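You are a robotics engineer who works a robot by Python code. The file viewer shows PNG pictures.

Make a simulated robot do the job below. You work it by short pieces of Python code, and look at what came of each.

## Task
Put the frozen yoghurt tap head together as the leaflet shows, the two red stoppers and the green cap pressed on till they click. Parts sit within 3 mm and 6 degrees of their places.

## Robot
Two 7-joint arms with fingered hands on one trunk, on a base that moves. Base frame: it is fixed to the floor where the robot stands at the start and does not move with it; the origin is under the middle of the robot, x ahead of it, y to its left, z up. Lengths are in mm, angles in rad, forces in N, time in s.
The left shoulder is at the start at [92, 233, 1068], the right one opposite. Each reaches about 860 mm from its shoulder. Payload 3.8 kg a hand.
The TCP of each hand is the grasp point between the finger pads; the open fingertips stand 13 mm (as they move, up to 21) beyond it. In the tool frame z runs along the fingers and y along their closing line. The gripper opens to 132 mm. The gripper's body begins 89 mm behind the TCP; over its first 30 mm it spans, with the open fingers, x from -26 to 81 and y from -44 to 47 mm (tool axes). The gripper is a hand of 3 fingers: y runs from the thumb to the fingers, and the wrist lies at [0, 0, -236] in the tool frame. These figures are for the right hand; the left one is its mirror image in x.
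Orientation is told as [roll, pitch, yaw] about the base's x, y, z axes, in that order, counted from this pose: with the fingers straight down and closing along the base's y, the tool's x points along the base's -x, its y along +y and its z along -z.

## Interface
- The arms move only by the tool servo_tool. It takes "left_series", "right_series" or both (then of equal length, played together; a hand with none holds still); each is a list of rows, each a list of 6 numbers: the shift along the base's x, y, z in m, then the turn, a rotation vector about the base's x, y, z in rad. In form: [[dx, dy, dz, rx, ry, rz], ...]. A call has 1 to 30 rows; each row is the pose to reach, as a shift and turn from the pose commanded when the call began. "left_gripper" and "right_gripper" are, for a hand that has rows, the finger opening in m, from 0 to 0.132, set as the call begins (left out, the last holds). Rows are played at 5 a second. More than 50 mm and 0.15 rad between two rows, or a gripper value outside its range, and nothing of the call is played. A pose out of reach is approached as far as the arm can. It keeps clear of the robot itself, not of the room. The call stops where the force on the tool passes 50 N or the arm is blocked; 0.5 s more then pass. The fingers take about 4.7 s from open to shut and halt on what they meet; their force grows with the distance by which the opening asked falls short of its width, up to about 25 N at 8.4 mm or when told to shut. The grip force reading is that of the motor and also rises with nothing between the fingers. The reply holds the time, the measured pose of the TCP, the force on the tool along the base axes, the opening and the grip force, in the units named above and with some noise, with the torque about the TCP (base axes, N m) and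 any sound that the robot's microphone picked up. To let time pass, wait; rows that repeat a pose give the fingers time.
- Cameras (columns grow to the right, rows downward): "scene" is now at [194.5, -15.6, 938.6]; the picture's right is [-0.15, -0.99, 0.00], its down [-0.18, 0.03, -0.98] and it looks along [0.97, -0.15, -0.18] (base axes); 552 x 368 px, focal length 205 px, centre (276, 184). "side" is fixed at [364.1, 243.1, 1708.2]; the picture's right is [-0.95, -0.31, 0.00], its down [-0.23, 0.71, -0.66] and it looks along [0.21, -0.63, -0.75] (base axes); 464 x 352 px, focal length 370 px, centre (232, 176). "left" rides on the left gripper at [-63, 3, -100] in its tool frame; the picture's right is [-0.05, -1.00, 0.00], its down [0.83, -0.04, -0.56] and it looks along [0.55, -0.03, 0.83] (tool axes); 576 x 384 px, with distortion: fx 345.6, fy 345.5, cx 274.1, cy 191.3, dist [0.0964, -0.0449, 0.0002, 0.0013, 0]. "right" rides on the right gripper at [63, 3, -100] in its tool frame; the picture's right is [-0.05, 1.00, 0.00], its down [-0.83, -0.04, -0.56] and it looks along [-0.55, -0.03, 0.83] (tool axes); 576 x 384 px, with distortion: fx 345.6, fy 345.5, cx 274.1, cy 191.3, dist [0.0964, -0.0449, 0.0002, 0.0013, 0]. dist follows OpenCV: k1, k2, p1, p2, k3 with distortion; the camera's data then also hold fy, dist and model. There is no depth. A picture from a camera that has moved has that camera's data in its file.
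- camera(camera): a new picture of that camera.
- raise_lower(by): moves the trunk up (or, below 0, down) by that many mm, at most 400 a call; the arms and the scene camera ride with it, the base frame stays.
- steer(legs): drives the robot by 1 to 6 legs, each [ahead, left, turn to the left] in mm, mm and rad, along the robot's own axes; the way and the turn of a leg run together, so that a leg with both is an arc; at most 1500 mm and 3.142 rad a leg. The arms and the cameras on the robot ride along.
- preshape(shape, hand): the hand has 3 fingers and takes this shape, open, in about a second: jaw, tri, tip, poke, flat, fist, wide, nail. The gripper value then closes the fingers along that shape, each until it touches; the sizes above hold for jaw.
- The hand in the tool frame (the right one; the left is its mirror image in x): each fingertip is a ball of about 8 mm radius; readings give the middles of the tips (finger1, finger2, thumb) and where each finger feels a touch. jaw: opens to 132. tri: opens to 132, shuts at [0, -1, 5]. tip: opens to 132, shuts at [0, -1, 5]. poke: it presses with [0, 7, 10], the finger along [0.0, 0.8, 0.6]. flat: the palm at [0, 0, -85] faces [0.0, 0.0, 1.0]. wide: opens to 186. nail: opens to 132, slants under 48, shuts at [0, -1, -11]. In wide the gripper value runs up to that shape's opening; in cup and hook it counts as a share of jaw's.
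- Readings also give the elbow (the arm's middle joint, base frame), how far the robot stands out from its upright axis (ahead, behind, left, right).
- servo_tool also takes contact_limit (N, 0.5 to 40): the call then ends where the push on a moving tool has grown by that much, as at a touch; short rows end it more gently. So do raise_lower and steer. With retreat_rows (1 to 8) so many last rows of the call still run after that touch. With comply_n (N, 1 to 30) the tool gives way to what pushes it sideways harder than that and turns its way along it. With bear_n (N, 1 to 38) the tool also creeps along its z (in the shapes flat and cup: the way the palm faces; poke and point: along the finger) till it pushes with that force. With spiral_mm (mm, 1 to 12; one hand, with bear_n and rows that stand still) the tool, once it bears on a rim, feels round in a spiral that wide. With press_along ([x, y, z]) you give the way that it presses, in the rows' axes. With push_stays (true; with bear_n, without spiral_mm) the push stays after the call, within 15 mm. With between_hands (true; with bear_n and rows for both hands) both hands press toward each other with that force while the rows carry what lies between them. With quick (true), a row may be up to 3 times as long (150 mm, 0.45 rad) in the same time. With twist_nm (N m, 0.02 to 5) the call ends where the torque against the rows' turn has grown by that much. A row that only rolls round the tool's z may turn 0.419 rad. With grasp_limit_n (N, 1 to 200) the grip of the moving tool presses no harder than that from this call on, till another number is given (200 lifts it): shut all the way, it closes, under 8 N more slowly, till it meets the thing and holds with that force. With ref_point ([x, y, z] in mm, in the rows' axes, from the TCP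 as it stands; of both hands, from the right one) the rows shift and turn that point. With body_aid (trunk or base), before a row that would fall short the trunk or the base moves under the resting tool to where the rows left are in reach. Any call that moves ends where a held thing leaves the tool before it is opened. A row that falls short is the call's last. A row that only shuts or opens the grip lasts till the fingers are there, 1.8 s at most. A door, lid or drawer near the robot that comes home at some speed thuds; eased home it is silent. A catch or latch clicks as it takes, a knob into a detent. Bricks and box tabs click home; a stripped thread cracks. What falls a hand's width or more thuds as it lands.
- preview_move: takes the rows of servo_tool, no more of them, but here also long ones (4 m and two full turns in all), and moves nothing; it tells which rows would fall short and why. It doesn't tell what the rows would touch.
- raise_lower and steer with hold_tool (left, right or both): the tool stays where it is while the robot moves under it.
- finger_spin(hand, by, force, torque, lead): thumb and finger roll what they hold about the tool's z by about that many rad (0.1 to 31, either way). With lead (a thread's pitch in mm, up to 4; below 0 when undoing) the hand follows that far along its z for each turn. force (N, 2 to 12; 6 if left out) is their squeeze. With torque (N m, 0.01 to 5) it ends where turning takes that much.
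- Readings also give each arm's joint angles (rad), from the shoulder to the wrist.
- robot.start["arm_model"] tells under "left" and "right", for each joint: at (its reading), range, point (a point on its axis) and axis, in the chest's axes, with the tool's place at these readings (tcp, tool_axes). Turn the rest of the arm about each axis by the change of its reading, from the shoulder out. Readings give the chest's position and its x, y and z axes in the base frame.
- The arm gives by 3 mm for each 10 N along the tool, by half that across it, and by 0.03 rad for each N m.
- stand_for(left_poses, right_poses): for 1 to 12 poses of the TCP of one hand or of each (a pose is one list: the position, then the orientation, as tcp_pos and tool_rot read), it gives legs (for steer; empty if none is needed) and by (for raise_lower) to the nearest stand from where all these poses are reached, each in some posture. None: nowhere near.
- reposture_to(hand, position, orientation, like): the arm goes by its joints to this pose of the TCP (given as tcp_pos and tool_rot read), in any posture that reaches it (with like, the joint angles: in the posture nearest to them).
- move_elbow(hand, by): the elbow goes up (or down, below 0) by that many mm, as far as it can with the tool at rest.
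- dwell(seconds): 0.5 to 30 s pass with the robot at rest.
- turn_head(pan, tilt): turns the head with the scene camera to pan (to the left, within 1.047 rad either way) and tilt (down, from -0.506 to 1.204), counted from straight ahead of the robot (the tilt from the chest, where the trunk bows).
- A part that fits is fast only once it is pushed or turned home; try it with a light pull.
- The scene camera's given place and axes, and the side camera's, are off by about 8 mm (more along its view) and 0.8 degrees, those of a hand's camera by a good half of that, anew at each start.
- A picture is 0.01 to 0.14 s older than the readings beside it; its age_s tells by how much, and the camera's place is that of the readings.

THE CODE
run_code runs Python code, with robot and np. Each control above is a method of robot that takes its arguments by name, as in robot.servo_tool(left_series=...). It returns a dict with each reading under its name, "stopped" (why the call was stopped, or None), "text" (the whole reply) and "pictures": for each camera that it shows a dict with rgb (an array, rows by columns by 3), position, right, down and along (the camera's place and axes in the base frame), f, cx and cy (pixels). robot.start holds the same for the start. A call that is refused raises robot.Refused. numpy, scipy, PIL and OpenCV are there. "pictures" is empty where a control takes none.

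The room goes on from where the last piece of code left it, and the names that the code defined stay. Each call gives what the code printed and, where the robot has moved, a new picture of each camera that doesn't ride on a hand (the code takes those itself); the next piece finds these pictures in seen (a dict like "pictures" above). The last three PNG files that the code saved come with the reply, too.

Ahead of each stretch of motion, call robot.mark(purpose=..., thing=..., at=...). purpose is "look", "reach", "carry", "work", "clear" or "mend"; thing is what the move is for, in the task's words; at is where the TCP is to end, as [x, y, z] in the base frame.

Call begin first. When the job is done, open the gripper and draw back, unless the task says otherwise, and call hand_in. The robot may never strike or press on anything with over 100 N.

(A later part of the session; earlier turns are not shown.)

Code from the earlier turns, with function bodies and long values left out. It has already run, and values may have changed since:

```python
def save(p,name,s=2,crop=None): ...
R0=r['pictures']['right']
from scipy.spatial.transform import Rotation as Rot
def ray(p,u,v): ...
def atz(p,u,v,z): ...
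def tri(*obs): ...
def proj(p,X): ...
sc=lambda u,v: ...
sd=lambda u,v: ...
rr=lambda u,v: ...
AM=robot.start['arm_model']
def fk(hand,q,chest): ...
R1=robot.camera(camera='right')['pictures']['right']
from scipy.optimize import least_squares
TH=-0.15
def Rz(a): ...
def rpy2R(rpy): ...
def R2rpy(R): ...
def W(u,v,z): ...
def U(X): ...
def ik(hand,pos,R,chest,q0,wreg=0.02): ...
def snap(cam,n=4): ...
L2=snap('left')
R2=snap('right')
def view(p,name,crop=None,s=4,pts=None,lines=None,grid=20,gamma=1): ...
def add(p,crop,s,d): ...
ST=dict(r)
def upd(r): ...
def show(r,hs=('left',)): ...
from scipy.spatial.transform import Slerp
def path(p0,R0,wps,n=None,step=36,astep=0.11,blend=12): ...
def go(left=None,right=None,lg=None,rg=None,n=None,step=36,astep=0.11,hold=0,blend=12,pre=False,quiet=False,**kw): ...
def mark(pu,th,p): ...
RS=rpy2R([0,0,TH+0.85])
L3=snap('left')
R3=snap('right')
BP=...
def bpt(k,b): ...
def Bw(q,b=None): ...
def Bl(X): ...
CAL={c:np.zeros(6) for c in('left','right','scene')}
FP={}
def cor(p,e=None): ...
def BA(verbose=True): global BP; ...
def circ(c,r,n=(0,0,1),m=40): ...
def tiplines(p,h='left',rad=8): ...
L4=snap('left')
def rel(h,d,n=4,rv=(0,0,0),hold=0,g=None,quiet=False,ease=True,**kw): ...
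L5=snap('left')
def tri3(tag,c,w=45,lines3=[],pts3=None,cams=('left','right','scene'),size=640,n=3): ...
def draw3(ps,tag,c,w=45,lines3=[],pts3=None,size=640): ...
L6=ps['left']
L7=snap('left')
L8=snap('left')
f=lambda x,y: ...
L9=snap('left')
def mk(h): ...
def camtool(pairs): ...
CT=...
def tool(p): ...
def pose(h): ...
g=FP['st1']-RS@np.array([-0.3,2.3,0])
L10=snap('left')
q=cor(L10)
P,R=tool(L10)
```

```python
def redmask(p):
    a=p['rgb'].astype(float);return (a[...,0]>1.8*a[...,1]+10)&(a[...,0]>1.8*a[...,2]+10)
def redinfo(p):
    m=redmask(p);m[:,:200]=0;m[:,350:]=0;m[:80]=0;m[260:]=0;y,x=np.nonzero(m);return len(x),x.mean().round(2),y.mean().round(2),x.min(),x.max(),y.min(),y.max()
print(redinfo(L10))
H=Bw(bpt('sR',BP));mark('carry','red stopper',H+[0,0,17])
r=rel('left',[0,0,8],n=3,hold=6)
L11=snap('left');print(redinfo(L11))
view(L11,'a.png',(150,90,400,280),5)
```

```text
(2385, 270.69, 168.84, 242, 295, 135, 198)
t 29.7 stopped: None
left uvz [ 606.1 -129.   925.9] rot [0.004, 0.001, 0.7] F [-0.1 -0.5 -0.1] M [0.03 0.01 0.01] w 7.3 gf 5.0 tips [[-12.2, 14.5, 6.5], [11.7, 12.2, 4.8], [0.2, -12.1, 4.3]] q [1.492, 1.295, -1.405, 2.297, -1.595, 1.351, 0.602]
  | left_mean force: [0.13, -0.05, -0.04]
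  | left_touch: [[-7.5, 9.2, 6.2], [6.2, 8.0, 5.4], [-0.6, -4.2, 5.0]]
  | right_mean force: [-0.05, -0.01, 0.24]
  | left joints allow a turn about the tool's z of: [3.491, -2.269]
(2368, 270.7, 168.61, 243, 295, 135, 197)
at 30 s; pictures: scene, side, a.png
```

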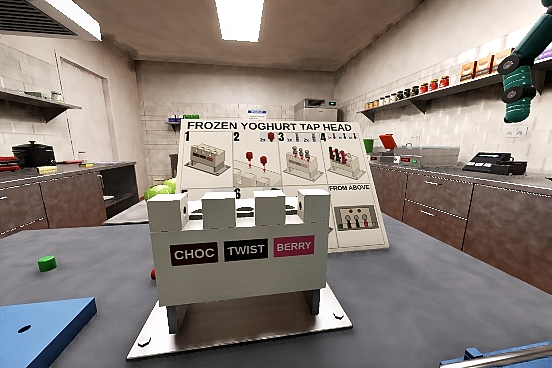

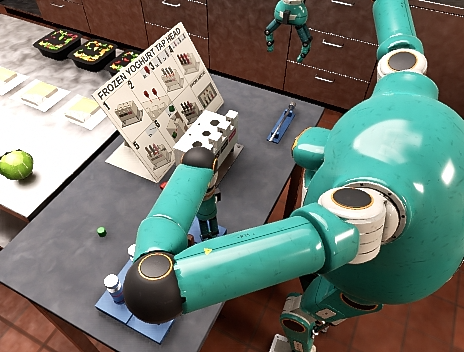

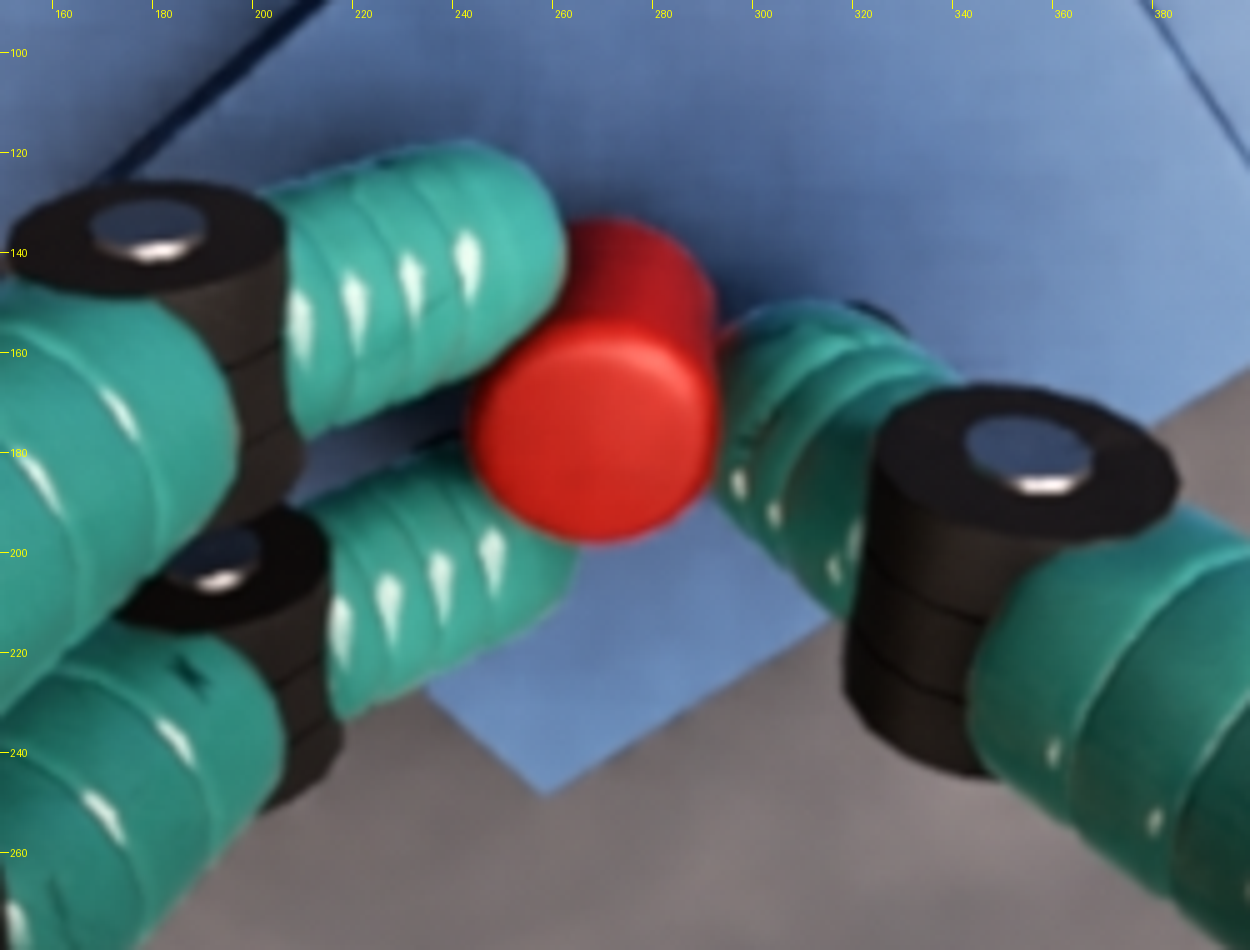

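```python
P,R=pose('left');off=np.array([-0.5,2.2,0]);t=H-RS@off
r=go([(P+[0,0,40],RS),(W(650,-170,1045),RS),(W(725,-255,1080),RS),(t+W(0,15,58),RS),(t+[0,0,40],RS)],step=26,blend=20,hold=1)
P,R=pose('left')
ls=[circ(P+R@(off+[0,0,z]),rr_,R[:,2]) for z,rr_ in((-1,9),(16,9),(28,3.5))]+[circ(H,3.8)]
ps,_=tri3('a.png',H+[0,0,20],35,ls)
view(ps['left'],'b.png',None,2.5);print(redinfo(ps['left']),R.T@(H-P))
```

```text
t 33.8 stopped: None
left uvz [ 767.3 -381.8 1049.6] rot [-0.003, -0.004, 0.702] F [0.1 0.8 0.8] M [ 0.03 -0.01  0.01] w 7.4 gf 4.4 tips [[-12.7, 13.2, 5.4], [11.7, 12.2, 4.8], [0.2, -12.1, 4.3]] q [1.899, 0.431, -1.342, 1.182, -1.358, 1.607, 0.426]
  | left_touch: [[-7.6, 8.6, 6.6], [6.3, 7.7, 4.9], [-1.3, -5.3, 4.6]]
  | left joints allow a turn about the tool's z of: [3.316, -2.618]
left crop (181, 63) s 3.678
right crop (120, 336) s 9.412
scene crop (237, 164) s 13.333
(2370, 271.06, 168.42, 244, 294, 132, 199) [-0.00222975  2.71854627 40.76330214]
at 34 s; pictures: scene, side, a.png, b.png
```

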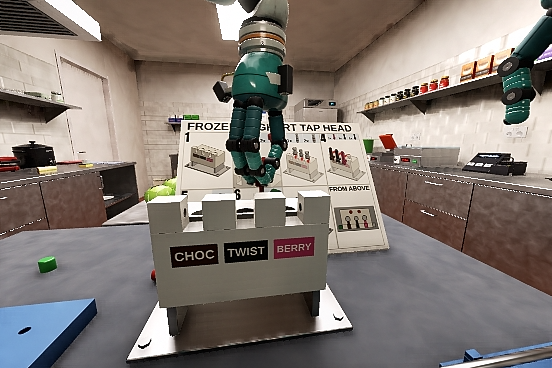

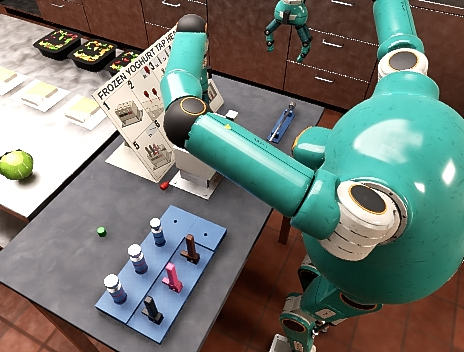

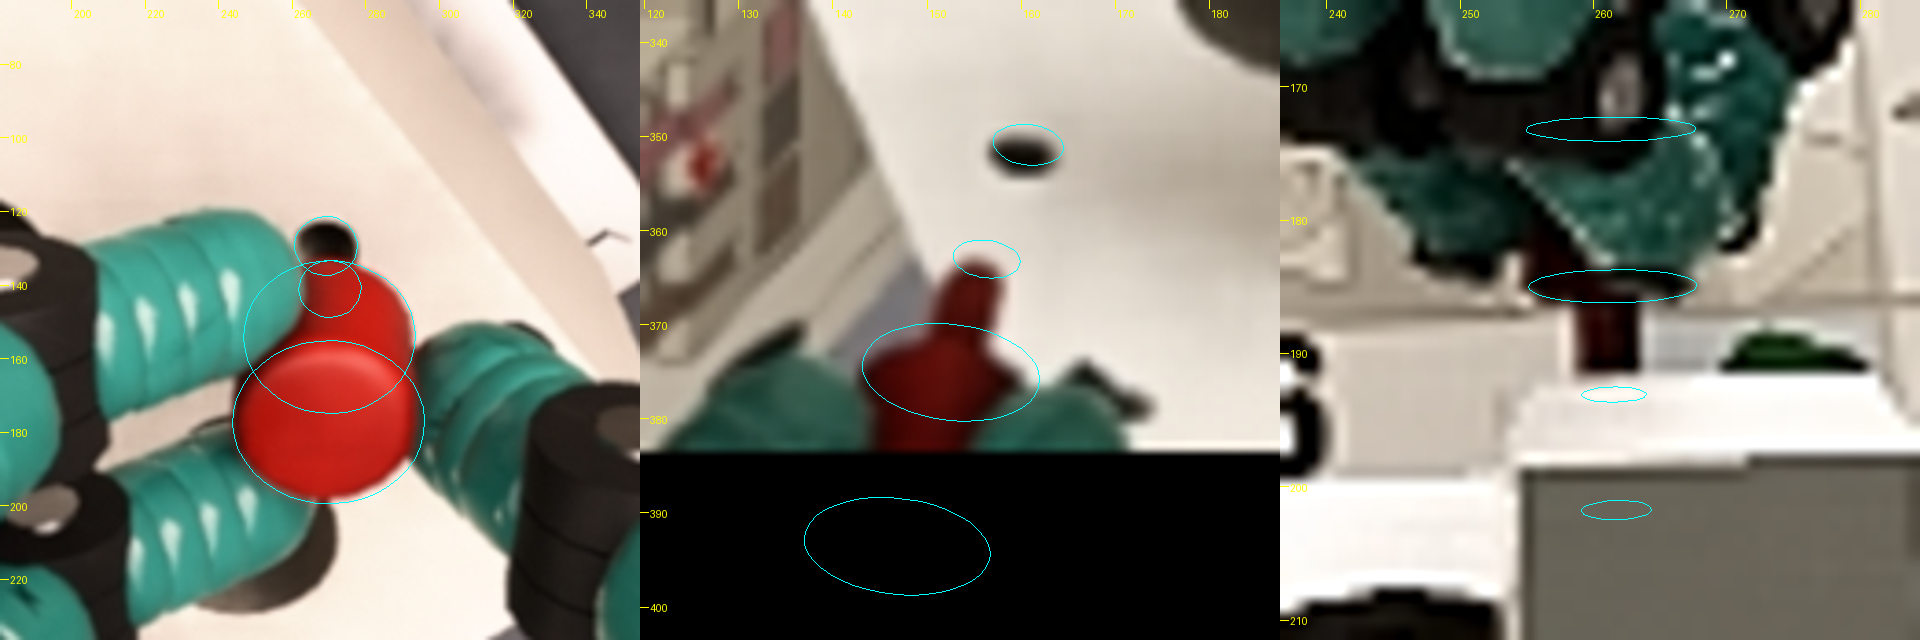

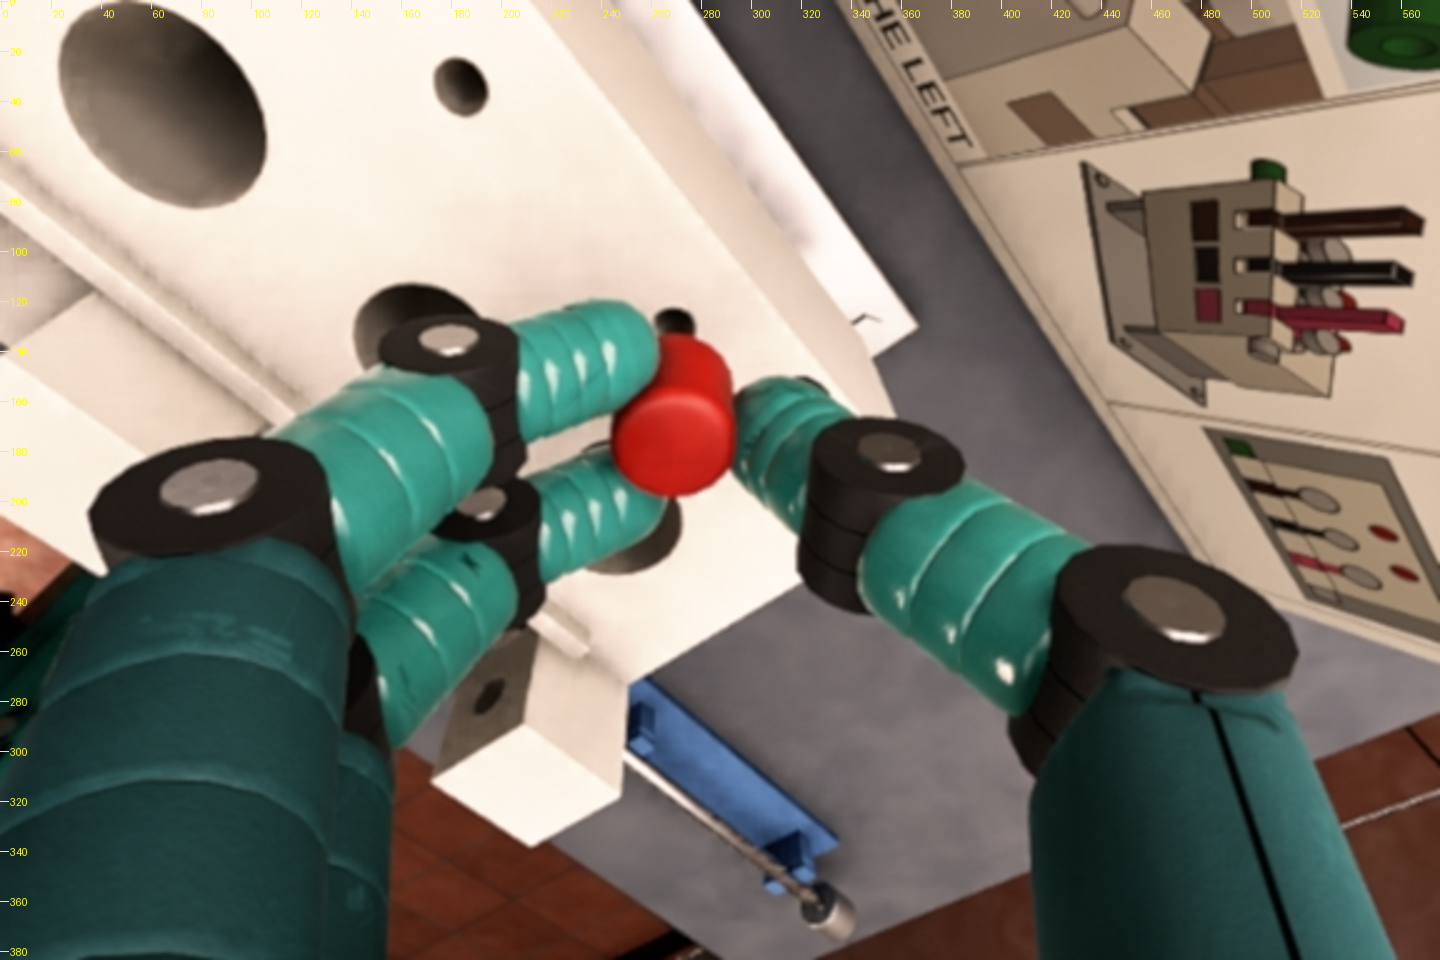

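```python
L12=ps['left']
d=W(-1.1,-0.4,0)
rows=[[d[0]/1000,d[1]/1000,-z/1000,0,0,0] for z in(3,7,10,12,14,16,18,20,22,24)]
r=upd(robot.servo_tool(left_series=rows,contact_limit=3));show(r)
P,R=pose('left')
ls=[circ(P+R@(off+[0,0,z]),rr_,R[:,2]) for z,rr_ in((-1,9),(16,9))]+[circ(H,3.8)]
ps,_=tri3('a.png',H+[0,0,12],35,ls);print(redinfo(ps['left']),R.T@(H-P))
```

```text
t 36.9 stopped: stopped in row 10 (left hand): the force on the tool changed by as much as was asked; the commanded pose now lies on the row's line, as far along as the tool got
left uvz [ 764.7 -382.1 1026.8] rot [-0.003, -0.004, 0.703] F [ 1.  -0.9  0.5] M [-0.02 -0.    0.  ] w 6.7 gf 7.4 tips [[-12.7, 13.2, 5.4], [12.6, 10.6, 4.7], [0.2, -12.1, 4.3]] q [1.864, 0.431, -1.36, 1.213, -1.381, 1.571, 0.443]
  | left_touch: [[-8.0, 8.4, 5.4], [6.2, 7.2, 4.4], [-2.1, -6.1, 5.1]]
  | left joints allow a turn about the tool's z of: [3.316, -2.618]
  | stopped in row 10 (left hand): the force on the tool changed by as much as was asked; the commanded pose now lies on the row's line, as far along as the tool got
left crop (171, 72) s 3.265
right crop (124, 329) s 9.697
scene crop (237, 169) s 13.333
(2336, 271.84, 169.06, 244, 294, 134, 198) [-0.93343021  2.47460431 15.30550125]
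at 37 s; pictures: scene, side, a.png
```

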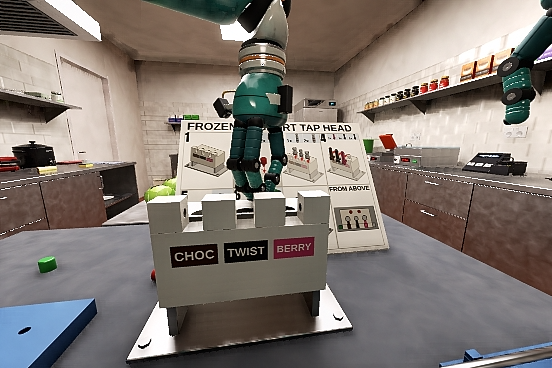

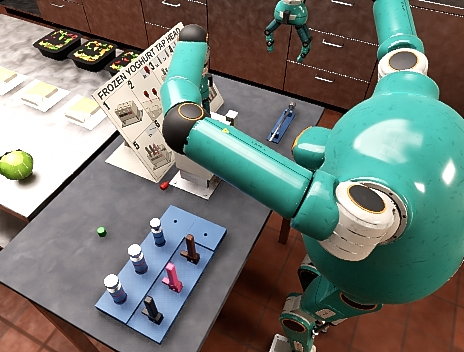

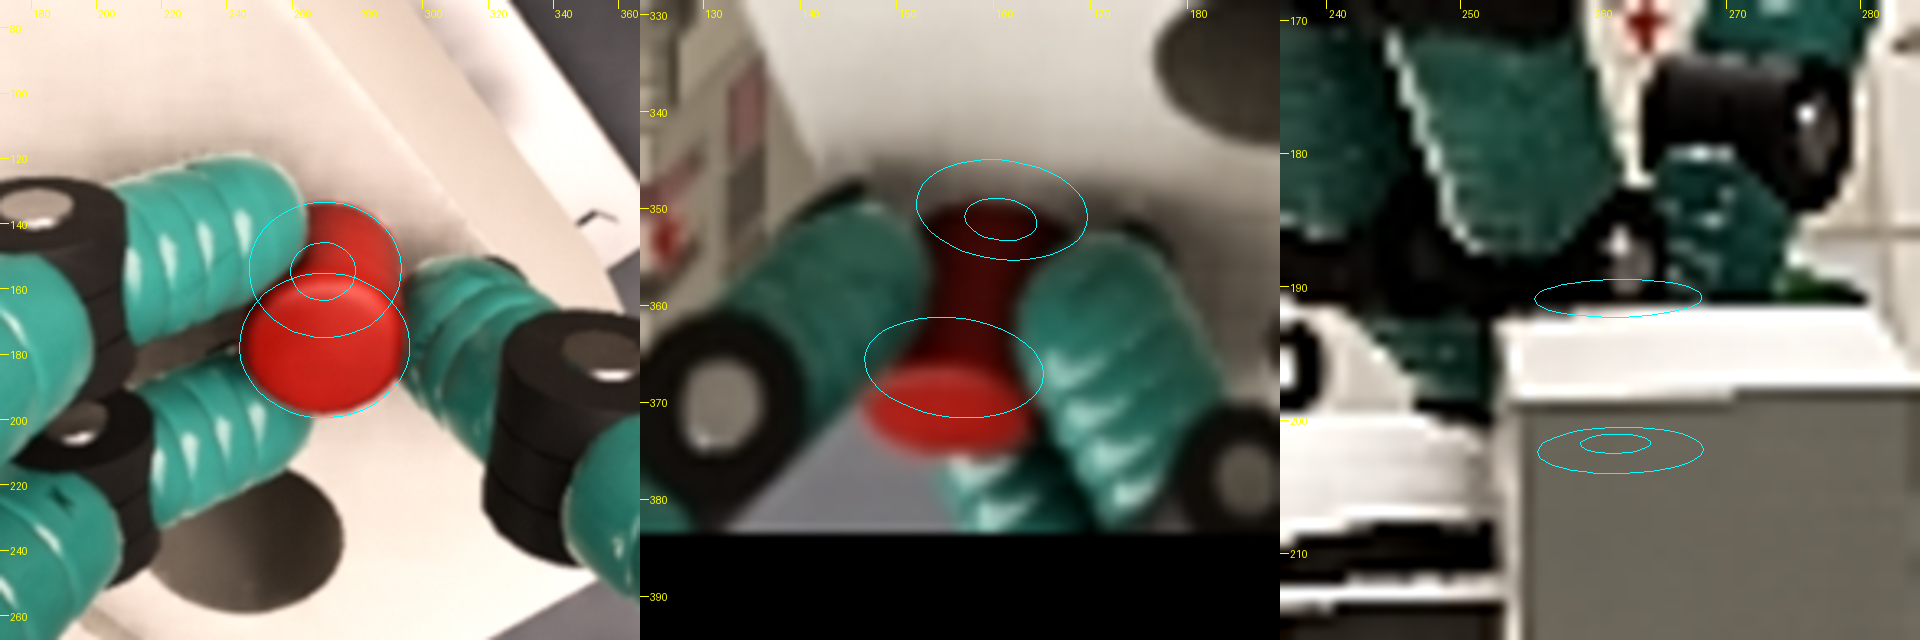

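```python
L13=ps['left']
def bodylines():
    b=BP;ls=[circ(Bw(bpt(k,b)),r_) for k,r_ in(('hL',14.2),('hM',12.15),('hR',14.2),('sL',3.8),('sR',3.8))]
    for i in'1234': ls.append(Bw([bpt('t'+i+k,b) for k in('FL','FR','BR','BL','FL')]))
    c=Bw([bpt(k,b) for k in('b1BL','backL','backR','b4BR')]);ls.append(np.concatenate([np.linspace(c[i],c[i+1],12) for i in range(3)]))
    return ls
def vis(q,ls): return [proj(q,l) for l in ls if (((l-q['position'])@q['along'])>20).all() and np.abs(proj(q,l)).max()<900]
for p,nm in((L12,'a.png'),(L13,'b.png')):
    q=cor(p);view(p,nm,(0,0,400,384),3,lines=vis(q,bodylines()),pts=proj(q,[Bw(bpt('plBR',BP))]));print(U(tool(p)[0]),R2rpy(tool(p)[1]))
```

```text
[ 765.25607554 -381.55456945 1051.75524248] [-0.0005384  -0.00394375  0.70003976]
[ 764.51067717 -381.9894331  1026.30145956] [-0.00341935 -0.00335935  0.70137294]
at 37 s; pictures: a.png, b.png
```

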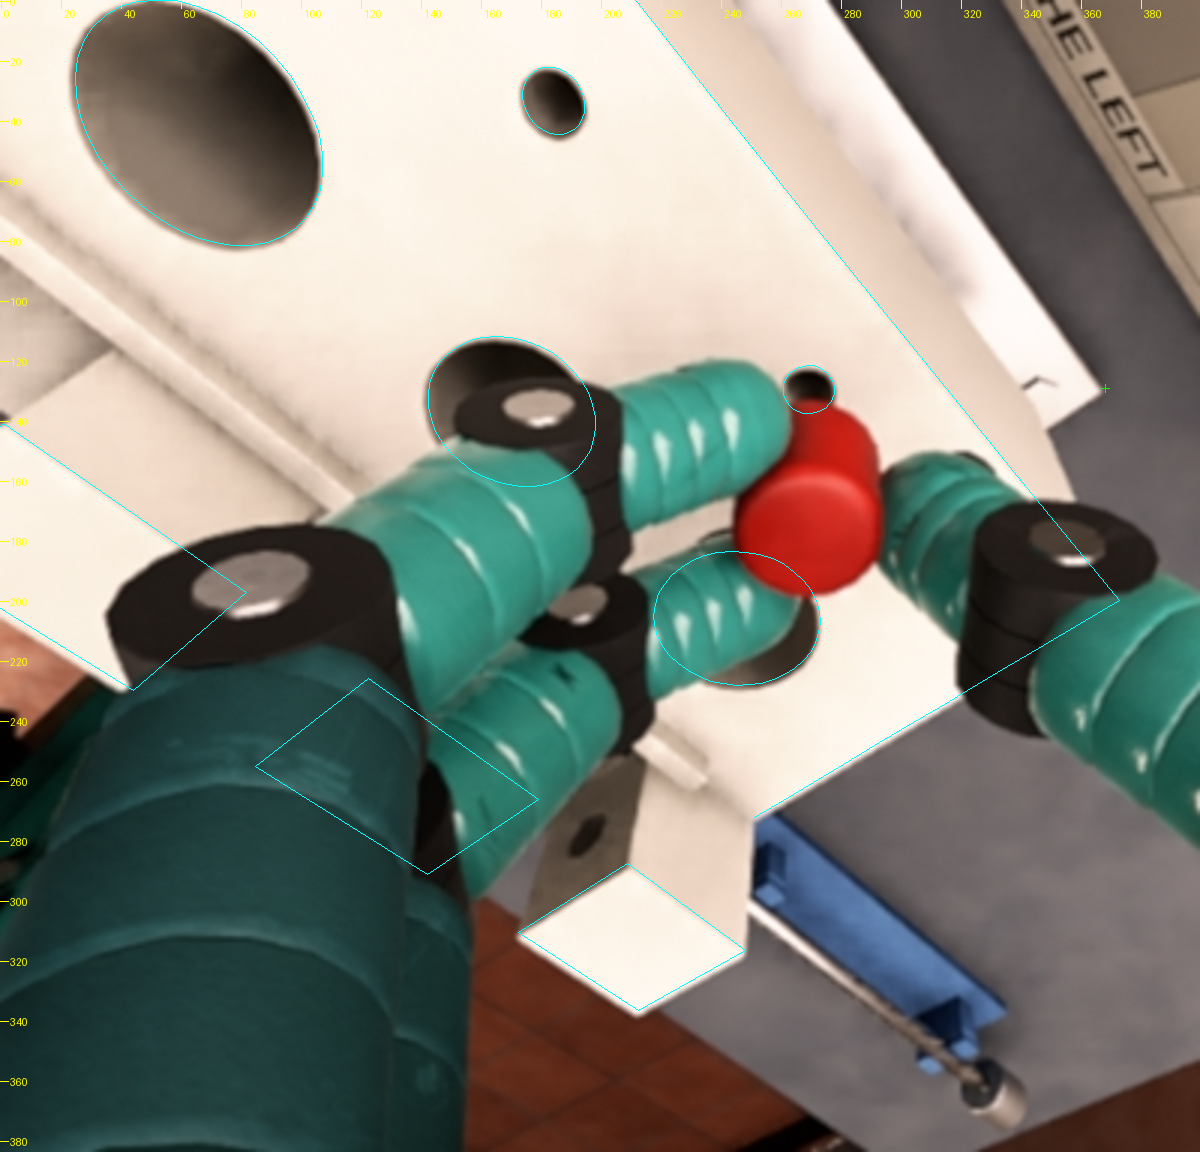

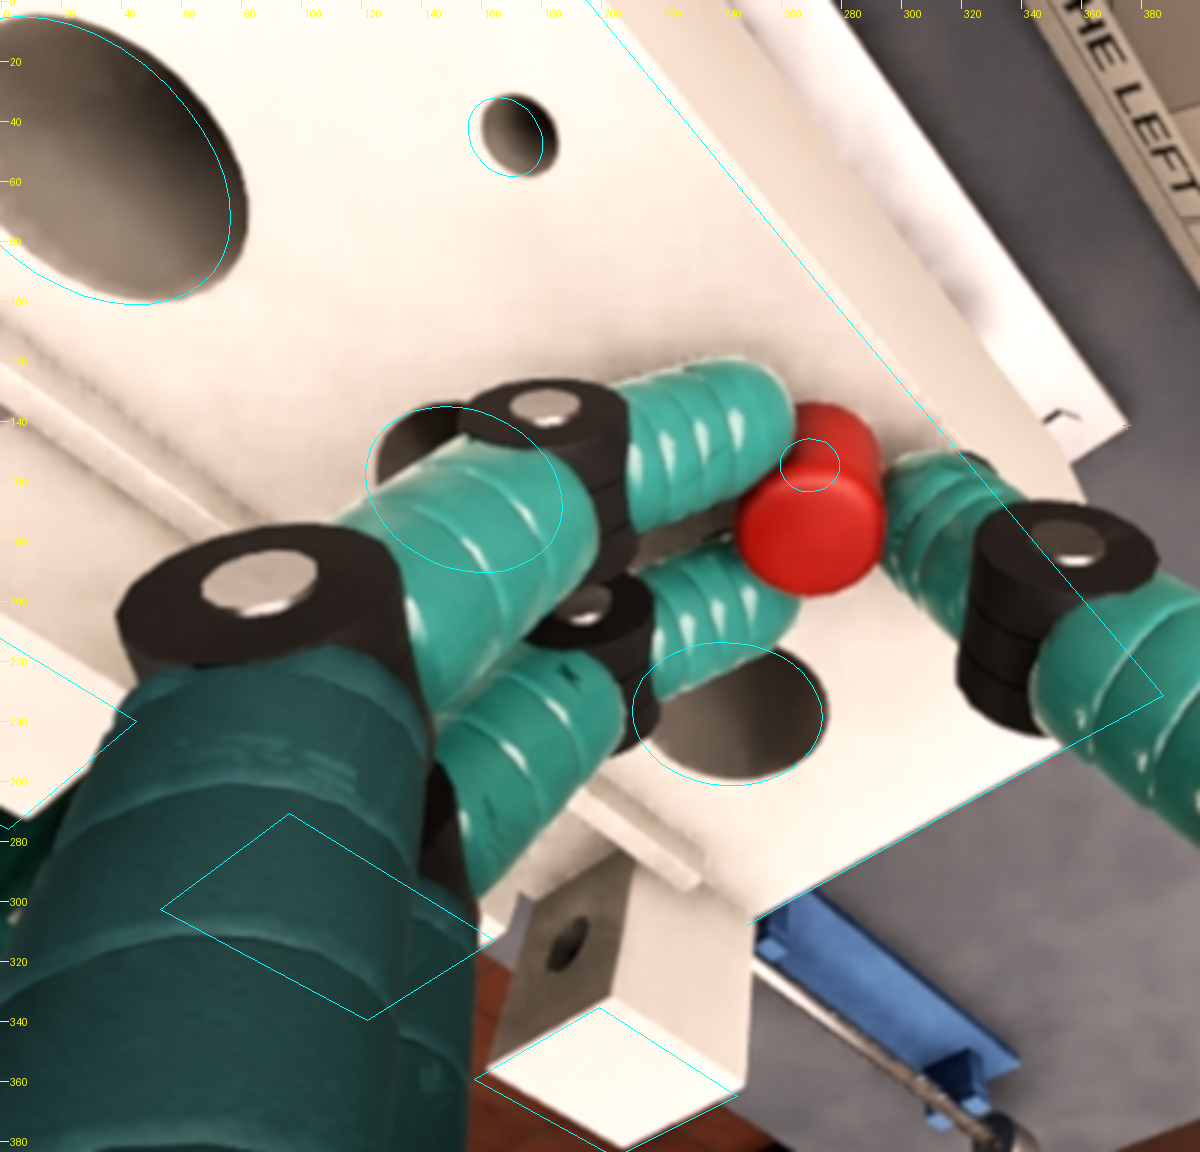

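```python
mark('work','red stopper',H+[0,0,15])
r=rel('left',[0,0,-8],n=6,ease=False,contact_limit=20,grasp_limit_n=12)
ps,_=tri3('a.png',H+[0,0,12],35,[circ(H+[0,0,z],9) for z in(0,17)]);print(redinfo(ps['left']))
```

```text
t 38.2 stopped: None
left uvz [ 763.4 -381.8 1025.7] rot [-0.008, -0.003, 0.703] F [ 2.6 -2.3 10.3] M [ 0.01 -0.04  0.  ] w 7.5 gf 12.3 tips [[-11.6, 12.1, 5.1], [11.9, 8.9, 3.7], [0.2, -12.1, 4.3]] q [1.861, 0.431, -1.361, 1.216, -1.386, 1.562, 0.447]
  | left_touch: [[-7.7, 7.8, 5.1], [6.3, 6.4, 3.6], [-0.3, -6.1, 3.9]]
  | left joints allow a turn about the tool's z of: [3.316, -2.618]
  | heard: snap
left crop (169, 71) s 3.232
right crop (124, 329) s 9.697
scene crop (237, 169) s 13.333
(2353, 272.31, 170.65, 245, 295, 135, 199)
at 38 s; pictures: scene, side, a.png
```

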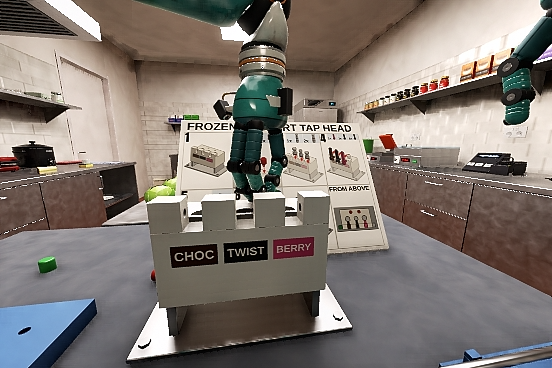

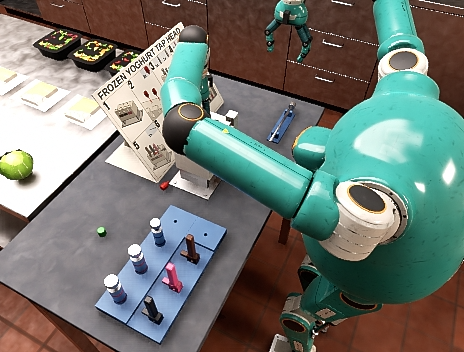

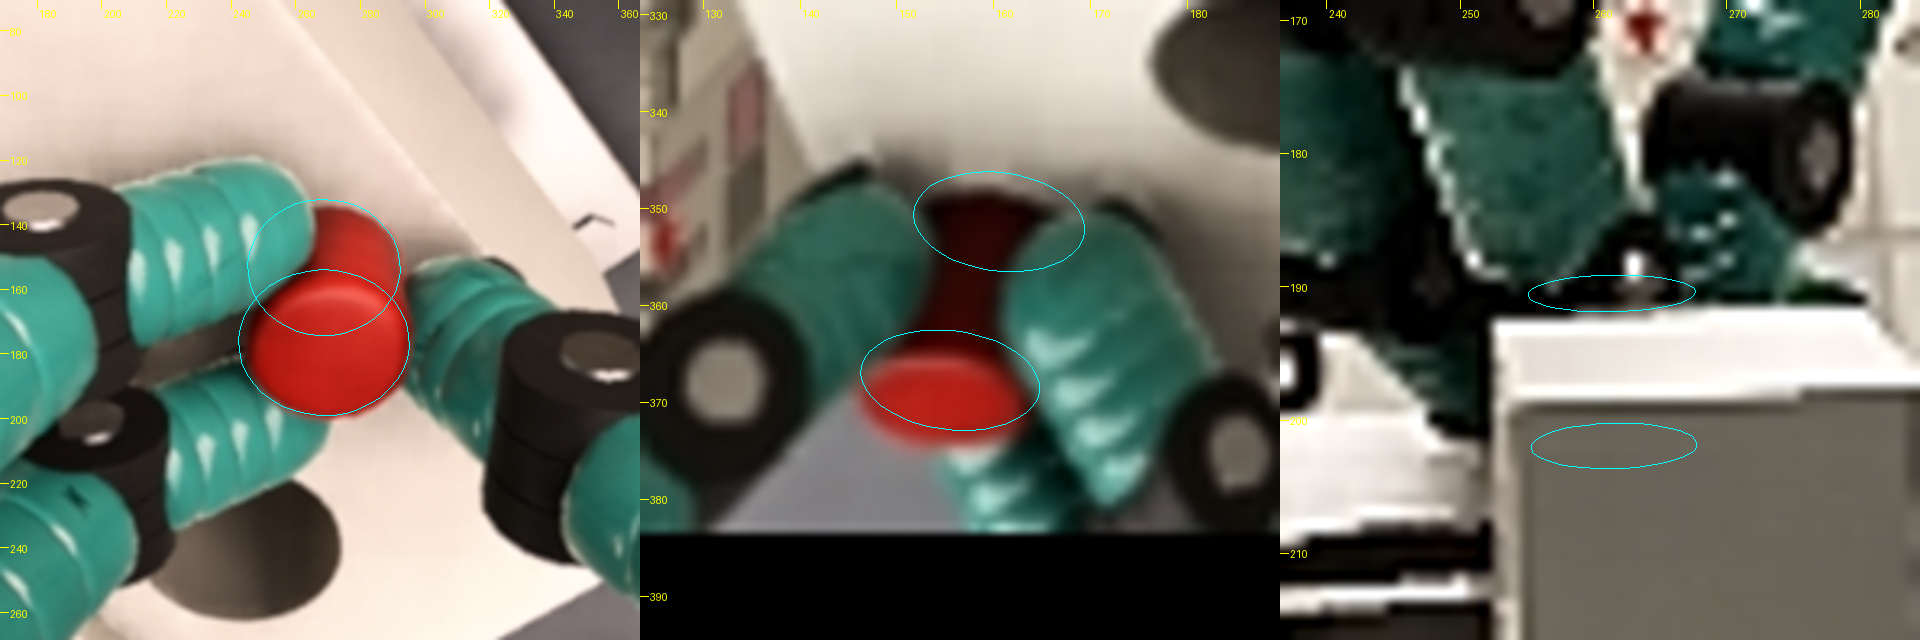

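```python
r=rel('left',[0,0,8],n=4,ease=False,hold=2)
ps,_=tri3('a.png',H+[0,0,12],35,[circ(H+[0,0,z],9) for z in(0,17)],cams=('left','right'));print(redinfo(ps['left']))
```

```text
t 39.7 stopped: None
left uvz [ 764.3 -381.8 1024.7] rot [-0.002, -0.006, 0.702] F [ 3.3 -2.6 -2.8] M [-0.01 -0.03  0.03] w 7.0 gf 12.5 tips [[-12.2, 13.0, 4.8], [12.0, 9.7, 4.3], [0.2, -12.1, 4.3]] q [1.864, 0.429, -1.36, 1.215, -1.382, 1.567, 0.447]
  | left_mean force: [2.62, -2.53, -2.08]
  | left_touch: [[-8.8, 8.9, 4.8], [5.8, 7.1, 4.4], [-0.8, -5.6, 3.4]]
  | right_mean force: [0.13, -0.07, -0.11]
  | left joints allow a turn about the tool's z of: [3.316, -2.618]
left crop (169, 70) s 3.232
right crop (124, 328) s 9.697
(2305, 272.36, 169.13, 244, 295, 134, 198)
at 40 s; pictures: scene, side, a.png
```

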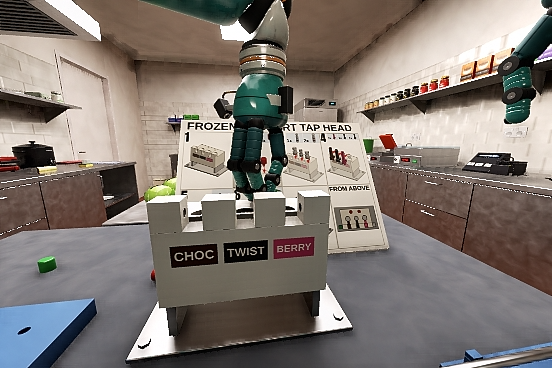

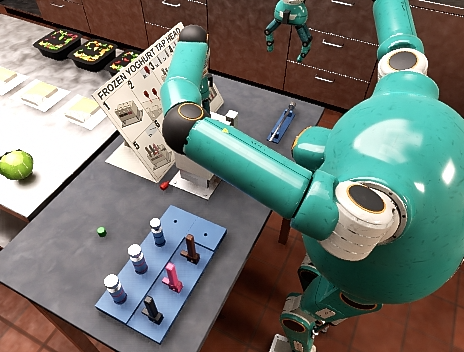

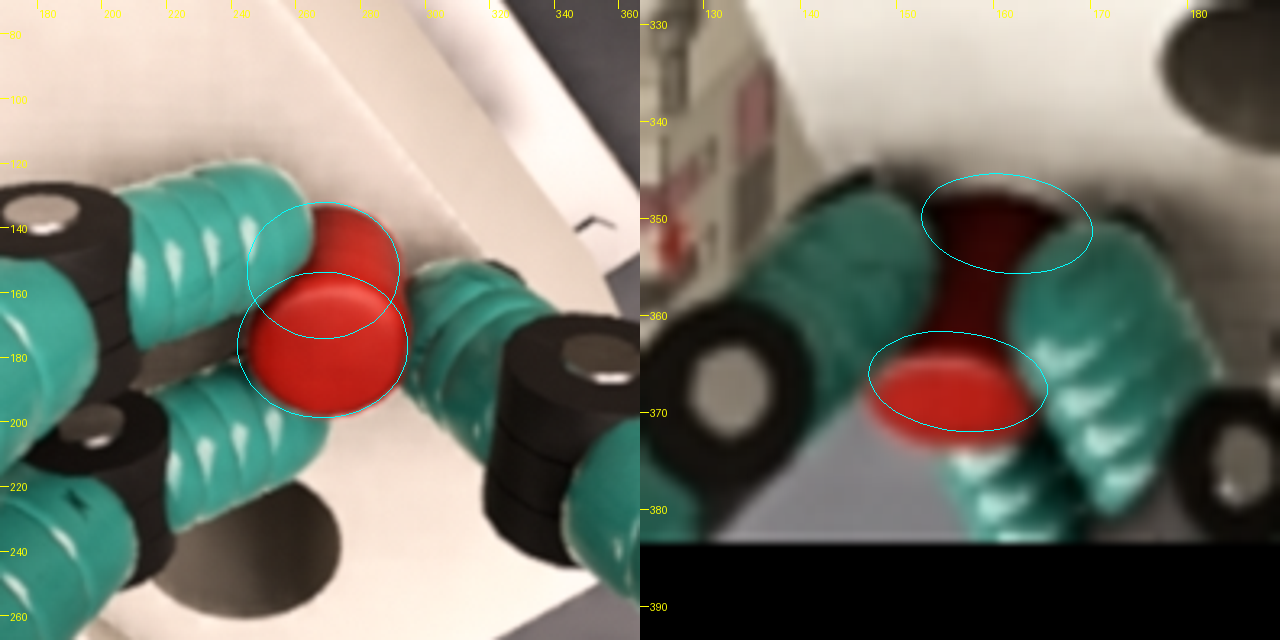

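```python
def intool(p,u,v,x):
    P,R=tool(p);o,d=ray(cor(p,CAL[p['cam']]),u,v);o=R.T@(o-P);d=R.T@d;return o+d*(x-o[0])/d[0]
for nm,p,pts in(('33',L4,[(355,343,-21),(280,355,-21),(102,501,-22),(228,495,-22),(988,459,-9),(1067,475,-9),(1289,632,-10),(1422,690,-10)]),('7',L12,[(447,340,-21),(208,486,-22),(888,452,-9),(1174,610,-10)])):
    print(nm,[intool(p,u/2.5,v/2.5,x).round(1).tolist() for u,v,x in pts])
chest=(np.array(ST['chest position']),np.array(ST['chest axes']))
aU=np.array([-0.19,-0.982,0]);aU/=np.linalg.norm(aU);dU=np.array([-aU[1],aU[0],0])
topU=np.array([795.3,-208.9,891.3])
dT=np.array([12,27.5,0.5]);dT/=np.linalg.norm(dT);cT=np.array([6,-0.3,4.6])
zT=np.array([0,0,1.])-dT*dT[2];zT/=np.linalg.norm(zT);eT=np.cross(zT,dT)
def pickpose(al,s=7):
    z=aU*np.sin(al)+np.array([0,0,-np.cos(al)]);e=np.cross(z,dU)
    R=Rz(TH)@np.array([dU,z,e]).T@np.array([dT,zT,eT]);return Rz(TH)@(topU+aU*s)-R@cT,R
for al in(55,62,70):
    Pp,Rp=pickpose(np.radians(al));print(al,U(Pp),R2rpy(Rp))
    for nm,t in dict(f2=(12,18,5),f2k=(12,35,-7),f2m=(12,50,-32),f1=(-12,18,5),f1k=(-12,35,-7),f1m=(-12,50,-32),th=(0,-18,4),thk=(0,-25,-15),thm=(0,-43,-40),palm=(26,-44,-95),fl=(0,0,-160),wr=(0,0,-236),cam=(-63,3,-100)).items(): print('   ',nm,U(Pp+Rp@t).round(0),end='')
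    P0,R0_=pose('left');q=np.array(ST['left_joint angles']);print()
    sl=Slerp([0,1],Rot.from_matrix([R0_,Rp]));print('rotvec',Rot.from_matrix(Rp@R0_.T).as_rotvec())
    for s in np.linspace(0,1,6):
        q,e,er,pts=ik('left',P0*(1-s)+(Pp+[0,0,100])*s+[0,0,60*np.sin(np.pi*s)],sl(s).as_matrix(),chest,q);print(q.round(2),round(e,1),round(er,3),U(pts[3]).round(0),U(pts[5]).round(0))
    q,e,er,pts=ik('left',Pp,Rp,chest,q);print(q.round(2),round(e,1),round(er,3),U(pts[3]).round(0),U(pts[5]).round(0))
```

```text
33 [[-21.0, 37.7, -15.1], [-21.0, 44.2, -18.7], [-22.0, 46.8, -46.5], [-22.0, 38.1, -45.2], [-9.0, -34.7, -15.4], [-9.0, -42.9, -18.4], [-10.0, -52.3, -44.4], [-10.0, -59.3, -50.7]]
7 [[-21.0, 28.3, -13.4], [-22.0, 40.1, -44.1], [-9.0, -23.1, -14.5], [-10.0, -43.4, -42.0]]
55 [ 791.90723255 -214.84829322  898.52077486] [ 0.53045823 -0.84348222 -2.5572425 ]
    f2 [ 813. -221.  893.]    f2k [ 829. -217.  905.]    f2m [ 845. -203.  925.]    f1 [ 801. -231.  911.]    f1k [ 817. -228.  923.]    f1m [ 833. -214.  943.]    th [ 776. -211.  890.]    thk [ 773. -193.  899.]    thm [ 761. -166.  907.]    palm [ 780. -110.  919.]    fl [814. -86. 990.]    wr [ 825.  -24. 1034.]    cam [ 777. -163. 1004.]
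rotvec [-0.51583406 -1.29754612 -2.68655422]
[ 1.87  0.43 -1.36  1.21 -1.38  1.57  0.45] 0.0 0.0 [ 619. -121. 1257.] [ 763. -383. 1262.]
[ 1.84  0.69 -1.31  1.62 -1.56  1.4   0.07] 0.0 0.0 [ 609.  -37. 1271.] [ 712. -318. 1283.]
[ 1.71  0.95 -1.23  1.87 -1.65  1.15 -0.47] 0.0 0.0 [ 581.   48. 1257.] [ 689. -230. 1275.]
[ 1.51  1.14 -1.15  1.9  -1.47  0.86 -1.32] 0.0 0.0 [ 543.  111. 1223.] [ 705. -140. 1240.]
[ 1.2   1.09 -0.88  1.68 -1.11  0.98 -2.41] 0.0 0.0 [ 528.  125. 1152.] [ 756.  -66. 1187.]
[ 0.93  0.55 -0.09  1.38 -1.57  1.78 -2.99] 11.8 0.096 [ 543.   23. 1014.] [ 805.  -32. 1147.]
[ 0.81  0.63 -0.32  1.44 -1.57  1.51 -2.99] 23.4 0.222 [512.  51. 995.] [ 784.  -48. 1068.]
62 [ 792.07366548 -213.98809779  898.40412563] [ 0.65464769 -0.93757878 -2.65394402]
    f2 [ 813. -220.  893.]    f2k [ 829. -216.  905.]    f2m [ 846. -199.  922.]    f1 [ 801. -229.  912.]    f1k [ 818. -224.  924.]    f1m [ 835. -208.  941.]    th [ 776. -211.  890.]    thk [ 773. -192.  896.]    thm [ 761. -164.  902.]    palm [ 781. -107.  906.]    fl [816. -75. 974.]    wr [ 828.   -9. 1009.]    cam [ 780. -150.  997.]
rotvec [-0.58007069 -1.4471716  -2.59817111]
[ 1.87  0.43 -1.36  1.21 -1.38  1.57  0.45] 0.0 0.0 [ 619. -121. 1257.] [ 763. -383. 1262.]
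[ 1.83  0.71 -1.31  1.66 -1.59  1.38  0.12] 0.0 0.0 [ 608.  -32. 1271.] [ 705. -315. 1281.]
[ 1.7   0.98 -1.24  1.93 -1.71  1.08 -0.4 ] 0.0 0.0 [ 576.   58. 1255.] [ 679. -222. 1267.]
[ 1.44  1.17 -1.12  1.95 -1.52  0.76 -1.29] 0.0 0.0 [ 532.  123. 1212.] [ 696. -127. 1224.]
[ 1.12  1.1  -0.84  1.69 -1.03  0.9  -2.49] 0.0 0.0 [ 517.  133. 1136.] [ 751.  -51. 1165.]
[ 0.89  0.48  0.02  1.37 -1.57  1.8  -2.99] 15.5 0.125 [536.  10. 996.] [ 803.  -17. 1127.]
[ 0.76  0.56 -0.2   1.42 -1.57  1.55 -2.99] 28.6 0.265 [501.  39. 975.] [ 781.  -33. 1053.]
70 [ 792.25890652 -213.03069409  898.14130528] [ 0.83939018 -1.0332861  -2.80823854]
    f2 [ 813. -220.  893.]    f2k [ 830. -214.  904.]    f2m [ 847. -195.  918.]    f1 [ 802. -226.  914.]    f1k [ 819. -220.  924.]    f1m [ 836. -201.  938.]    th [ 776. -211.  890.]    thk [ 773. -192.  894.]    thm [ 761. -163.  895.]    palm [ 781. -106.  892.]    fl [818. -65. 953.]    wr [831.   5. 979.]    cam [ 783. -136.  988.]
rotvec [-0.65102902 -1.61202972 -2.48553814]
[ 1.87  0.43 -1.36  1.21 -1.38  1.57  0.45] 0.0 0.0 [ 619. -121. 1257.] [ 763. -383. 1262.]
[ 1.83  0.72 -1.31  1.7  -1.62  1.35  0.17] 0.0 0.0 [ 607.  -26. 1271.] [ 698. -311. 1278.]
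[ 1.69  1.01 -1.26  1.99 -1.8   1.02 -0.3 ] 0.0 0.0 [ 570.   68. 1254.] [ 668. -214. 1257.]
[ 1.49  1.24 -1.26  2.   -1.54  0.54 -1.23] 0.0 0.0 [ 520.  133. 1227.] [ 686. -115. 1205.]
[ 1.09  1.14 -0.9   1.69 -0.83  0.77 -2.66] 0.0 0.0 [ 506.  143. 1136.] [ 746.  -36. 1138.]
[ 0.85  0.4   0.15  1.35 -1.57  1.84 -2.99] 19.7 0.155 [528.  -8. 978.] [ 800.   -2. 1102.]
[ 0.71  0.48 -0.06  1.4  -1.57  1.61 -2.99] 34.5 0.311 [491.  21. 955.] [ 777.  -18. 1034.]
at 40 s; pictures: none, as the robot has not moved
```

```python
def ike(hand,pos,R,chest,q0,ez):
    rg=np.array(AM[hand]['range'])
    def f(q):
        p,T,pts,_=fk(hand,q,chest)
        return np.r_[(p-pos)/10,Rot.from_matrix(T@R.T).as_rotvec()*20,(pts[3][2]-ez)/1000]
    s=least_squares(f,np.clip(q0,rg[:,0]+.02,rg[:,1]-.02),bounds=(rg[:,0]+.01,rg[:,1]-.01),max_nfev=200)
    p,T,pts,_=fk(hand,s.x,chest)
    return s.x,np.linalg.norm(p-pos),np.linalg.norm(Rot.from_matrix(T@R.T).as_rotvec()),pts
def segd(a,b,p):
    t=np.clip((p-a)@(b-a)/((b-a)@(b-a)),0,1);return np.linalg.norm(a+t*(b-a)-p)
tops=[W(694,v,996) for v in(-56,23,102)]+[W(600,v,996) for v in(-56,23,102)]
Pp,Rp=pickpose(np.radians(60))
for q0 in([1.2,1,-1,1.2,-1,1.2,2.7],[1.2,1,-1,1.2,2,-1.2,-.4]):
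    for ez in(1050,1100,1150,1200,1230):
        q,e,er,pts=ike('left',Pp,Rp,chest,np.array(q0),ez);print(q.round(2),round(e,1),round(er,3),U(pts[3]).round(0),U(pts[5]).round(0),round(min(segd(pts[3],pts[5],t) for t in tops)))
```

```text
[ 0.99  0.77 -0.75  1.07 -0.99  1.38  2.75] 0.0 0.0 [ 540.   66. 1050.] [ 827.  -13. 1017.] 36
[ 1.17  0.88 -1.18  1.08 -0.62  1.22  2.6 ] 0.0 0.0 [ 554.   78. 1100.] [ 827.  -13. 1017.] 59
[ 1.39  0.91 -1.64  1.08 -0.22  1.14  2.39] 0.0 0.0 [ 572.   69. 1150.] [ 827.  -13. 1017.] 80
[ 1.64  0.82 -2.21  1.07  0.31  1.15  2.1 ] 0.0 0.0 [ 595.   32. 1200.] [ 827.  -13. 1017.] 101
[ 1.76  0.7  -2.56  1.07  0.66  1.24  1.93] 0.0 0.0 [ 609.   -5. 1221.] [ 827.  -13. 1017.] 111
[ 0.99  0.77 -0.75  1.07  2.15 -1.38 -0.39] 0.0 0.0 [ 540.   66. 1050.] [ 827.  -13. 1017.] 36
[ 1.17  0.88 -1.18  1.08  2.52 -1.22 -0.54] 0.0 0.0 [ 554.   78. 1100.] [ 827.  -13. 1017.] 59
[ 1.35  0.91 -1.56  1.08  2.85 -1.15 -0.71] 0.0 0.0 [ 569.   72. 1142.] [ 827.  -13. 1017.] 77
[ 1.35  0.91 -1.56  1.08  2.85 -1.15 -0.71] 0.0 0.0 [ 569.   72. 1142.] [ 827.  -13. 1017.] 77
[ 1.35  0.91 -1.56  1.08  2.85 -1.15 -0.71] 0.0 0.0 [ 569.   72. 1142.] [ 827.  -13. 1017.] 77
at 40 s; pictures: none, as the robot has not moved
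```

```python
AL=np.radians(60);Pp,Rp=pickpose(AL);_,Rv=pickpose(0)
tv=Rot.from_matrix(Rp@Rv.T).as_rotvec();dy=(R2rpy(Rv)[2]-R2rpy(RS)[2])%(2*np.pi);print(tv,dy)
Rmid=lambda s,t:Rot.from_rotvec(tv*t).as_matrix()@Rz(-dy*(1-s))@Rv
P,R=pose('left')
wp=[(P+[0,0,40],RS),(W(770,-320,1095),Rmid(.25,.3)),(W(780,-260,1095),Rmid(.5,.6)),(W(790,-210,1075),Rmid(.75,.85)),(Pp+W(5,25,125),Rp)]
go(wp,astep=0.125,pre=True)
rows=path(P,R,wp,None,36,.125);print(len(rows))
q=np.array(ST['left_joint angles'])
for i,rw in enumerate(rows):
    q,e,er,pts=ik('left',P+np.array(rw[:3])*1000,Rot.from_rotvec(rw[3:]).as_matrix()@R,chest,q)
    if i%3==0 or i==len(rows)-1:print(np.round(rw,2),q.round(2),round(e,1),U(pts[3]).round(0),U(pts[5]).round(0))
```

```text
[-0.98685823  0.35033348 -0.        ] 3.2598624927627826
Traceback (most recent call last):
  File "code35", line 7, in <module>
    go(wp,astep=0.125,pre=True)
    ~~^^^^^^^^^^^^^^^^^^^^^^^^^
  File "code9", line 45, in go
    print(n,robot.preview_move(**a)['text']);return
            ~~~~~~~~~~~~~~~~~~^^^^^
Refused: the rows must be a list of 1 to 30 entries
at 40 s; pictures: none, as the robot has not moved
```

```python
go(wp,astep=0.125,n=25,pre=True)
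rows=path(P,R,wp,None,36,.125);print(len(rows))
q=np.array(ST['left_joint angles'])
for i,rw in enumerate(rows):
    q,e,er,pts=ik('left',P+np.array(rw[:3])*1000,Rot.from_rotvec(rw[3:]).as_matrix()@R,chest,q)
    if i%3==0 or i==len(rows)-1:print(np.round(rw,2),q.round(2),round(e,1),U(pts[3]).round(0),U(pts[5]).round(0))
```

```text
25 left hand would fall short: row 24, 25 (row 24: joint 7 at its end (1 is at the shoulder); short by 1.0 mm and 0.175 rad; another posture of the arm reaches the last pose; with body_aid the robot looks for a place from which the rows are in reach)
left fingertips at the last pose, as now bent (base frame): [[762.0, -319.0, 1036.0], [772.0, -310.0, 1016.0], [748.0, -303.0, 1018.0]]
31
[-0.    0.    0.01 -0.    0.   -0.  ] [ 1.88  0.43 -1.35  1.2  -1.37  1.58  0.44] 0.0 [ 618. -122. 1261.] [ 763. -383. 1271.]
[ 0.    0.02  0.05 -0.06  0.07  0.21] [ 1.9   0.51 -1.3   1.2  -1.28  1.62  0.59] 0.0 [ 616.  -98. 1275.] [ 776. -348. 1309.]
[ 0.01  0.04  0.06 -0.16  0.17  0.55] [ 1.85  0.65 -1.26  1.28 -1.2   1.56  0.88] 0.0 [ 612.  -52. 1273.] [ 787. -290. 1316.]
[ 0.02  0.07  0.07 -0.25  0.29  0.89] [ 1.8   0.78 -1.24  1.35 -1.12  1.48  1.15] 0.0 [ 602.   -8. 1268.] [ 793. -233. 1316.]
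[ 0.02  0.09  0.07 -0.27  0.46  1.21] [ 1.73  0.87 -1.22  1.35 -1.01  1.43  1.38] 0.0 [ 592.   25. 1256.] [ 806. -179. 1303.]
[ 0.03  0.12  0.07 -0.29  0.64  1.53] [ 1.67  0.98 -1.21  1.39 -0.91  1.35  1.62] 0.0 [ 576.   60. 1246.] [ 808. -126. 1286.]
[ 0.04  0.14  0.06 -0.2   0.85  1.83] [ 1.61  1.02 -1.23  1.34 -0.79  1.34  1.83] 0.0 [ 568.   76. 1235.] [ 819.  -84. 1261.]
[ 0.05  0.16  0.05 -0.09  1.07  2.12] [ 1.55  1.07 -1.24  1.31 -0.66  1.31  2.04] 0.0 [ 558.   93. 1224.] [ 824.  -44. 1233.]
[0.05 0.17 0.04 0.11 1.25 2.4 ] [ 1.51  1.09 -1.29  1.27 -0.56  1.29  2.27] 0.0 [ 553.  100. 1213.] [ 828.  -17. 1201.]
[0.06 0.18 0.01 0.39 1.41 2.66] [ 1.47  1.08 -1.34  1.22 -0.46  1.29  2.51] 0.0 [ 553.  101. 1201.] [ 832.    1. 1165.]
[ 0.06  0.19 -0.   -0.56 -1.4  -2.62] [ 1.44  1.07 -1.38  1.19 -0.4   1.27  2.68] 0.0 [ 552.  103. 1193.] [ 832.   12. 1142.]
at 40 s; pictures: scene, side
```

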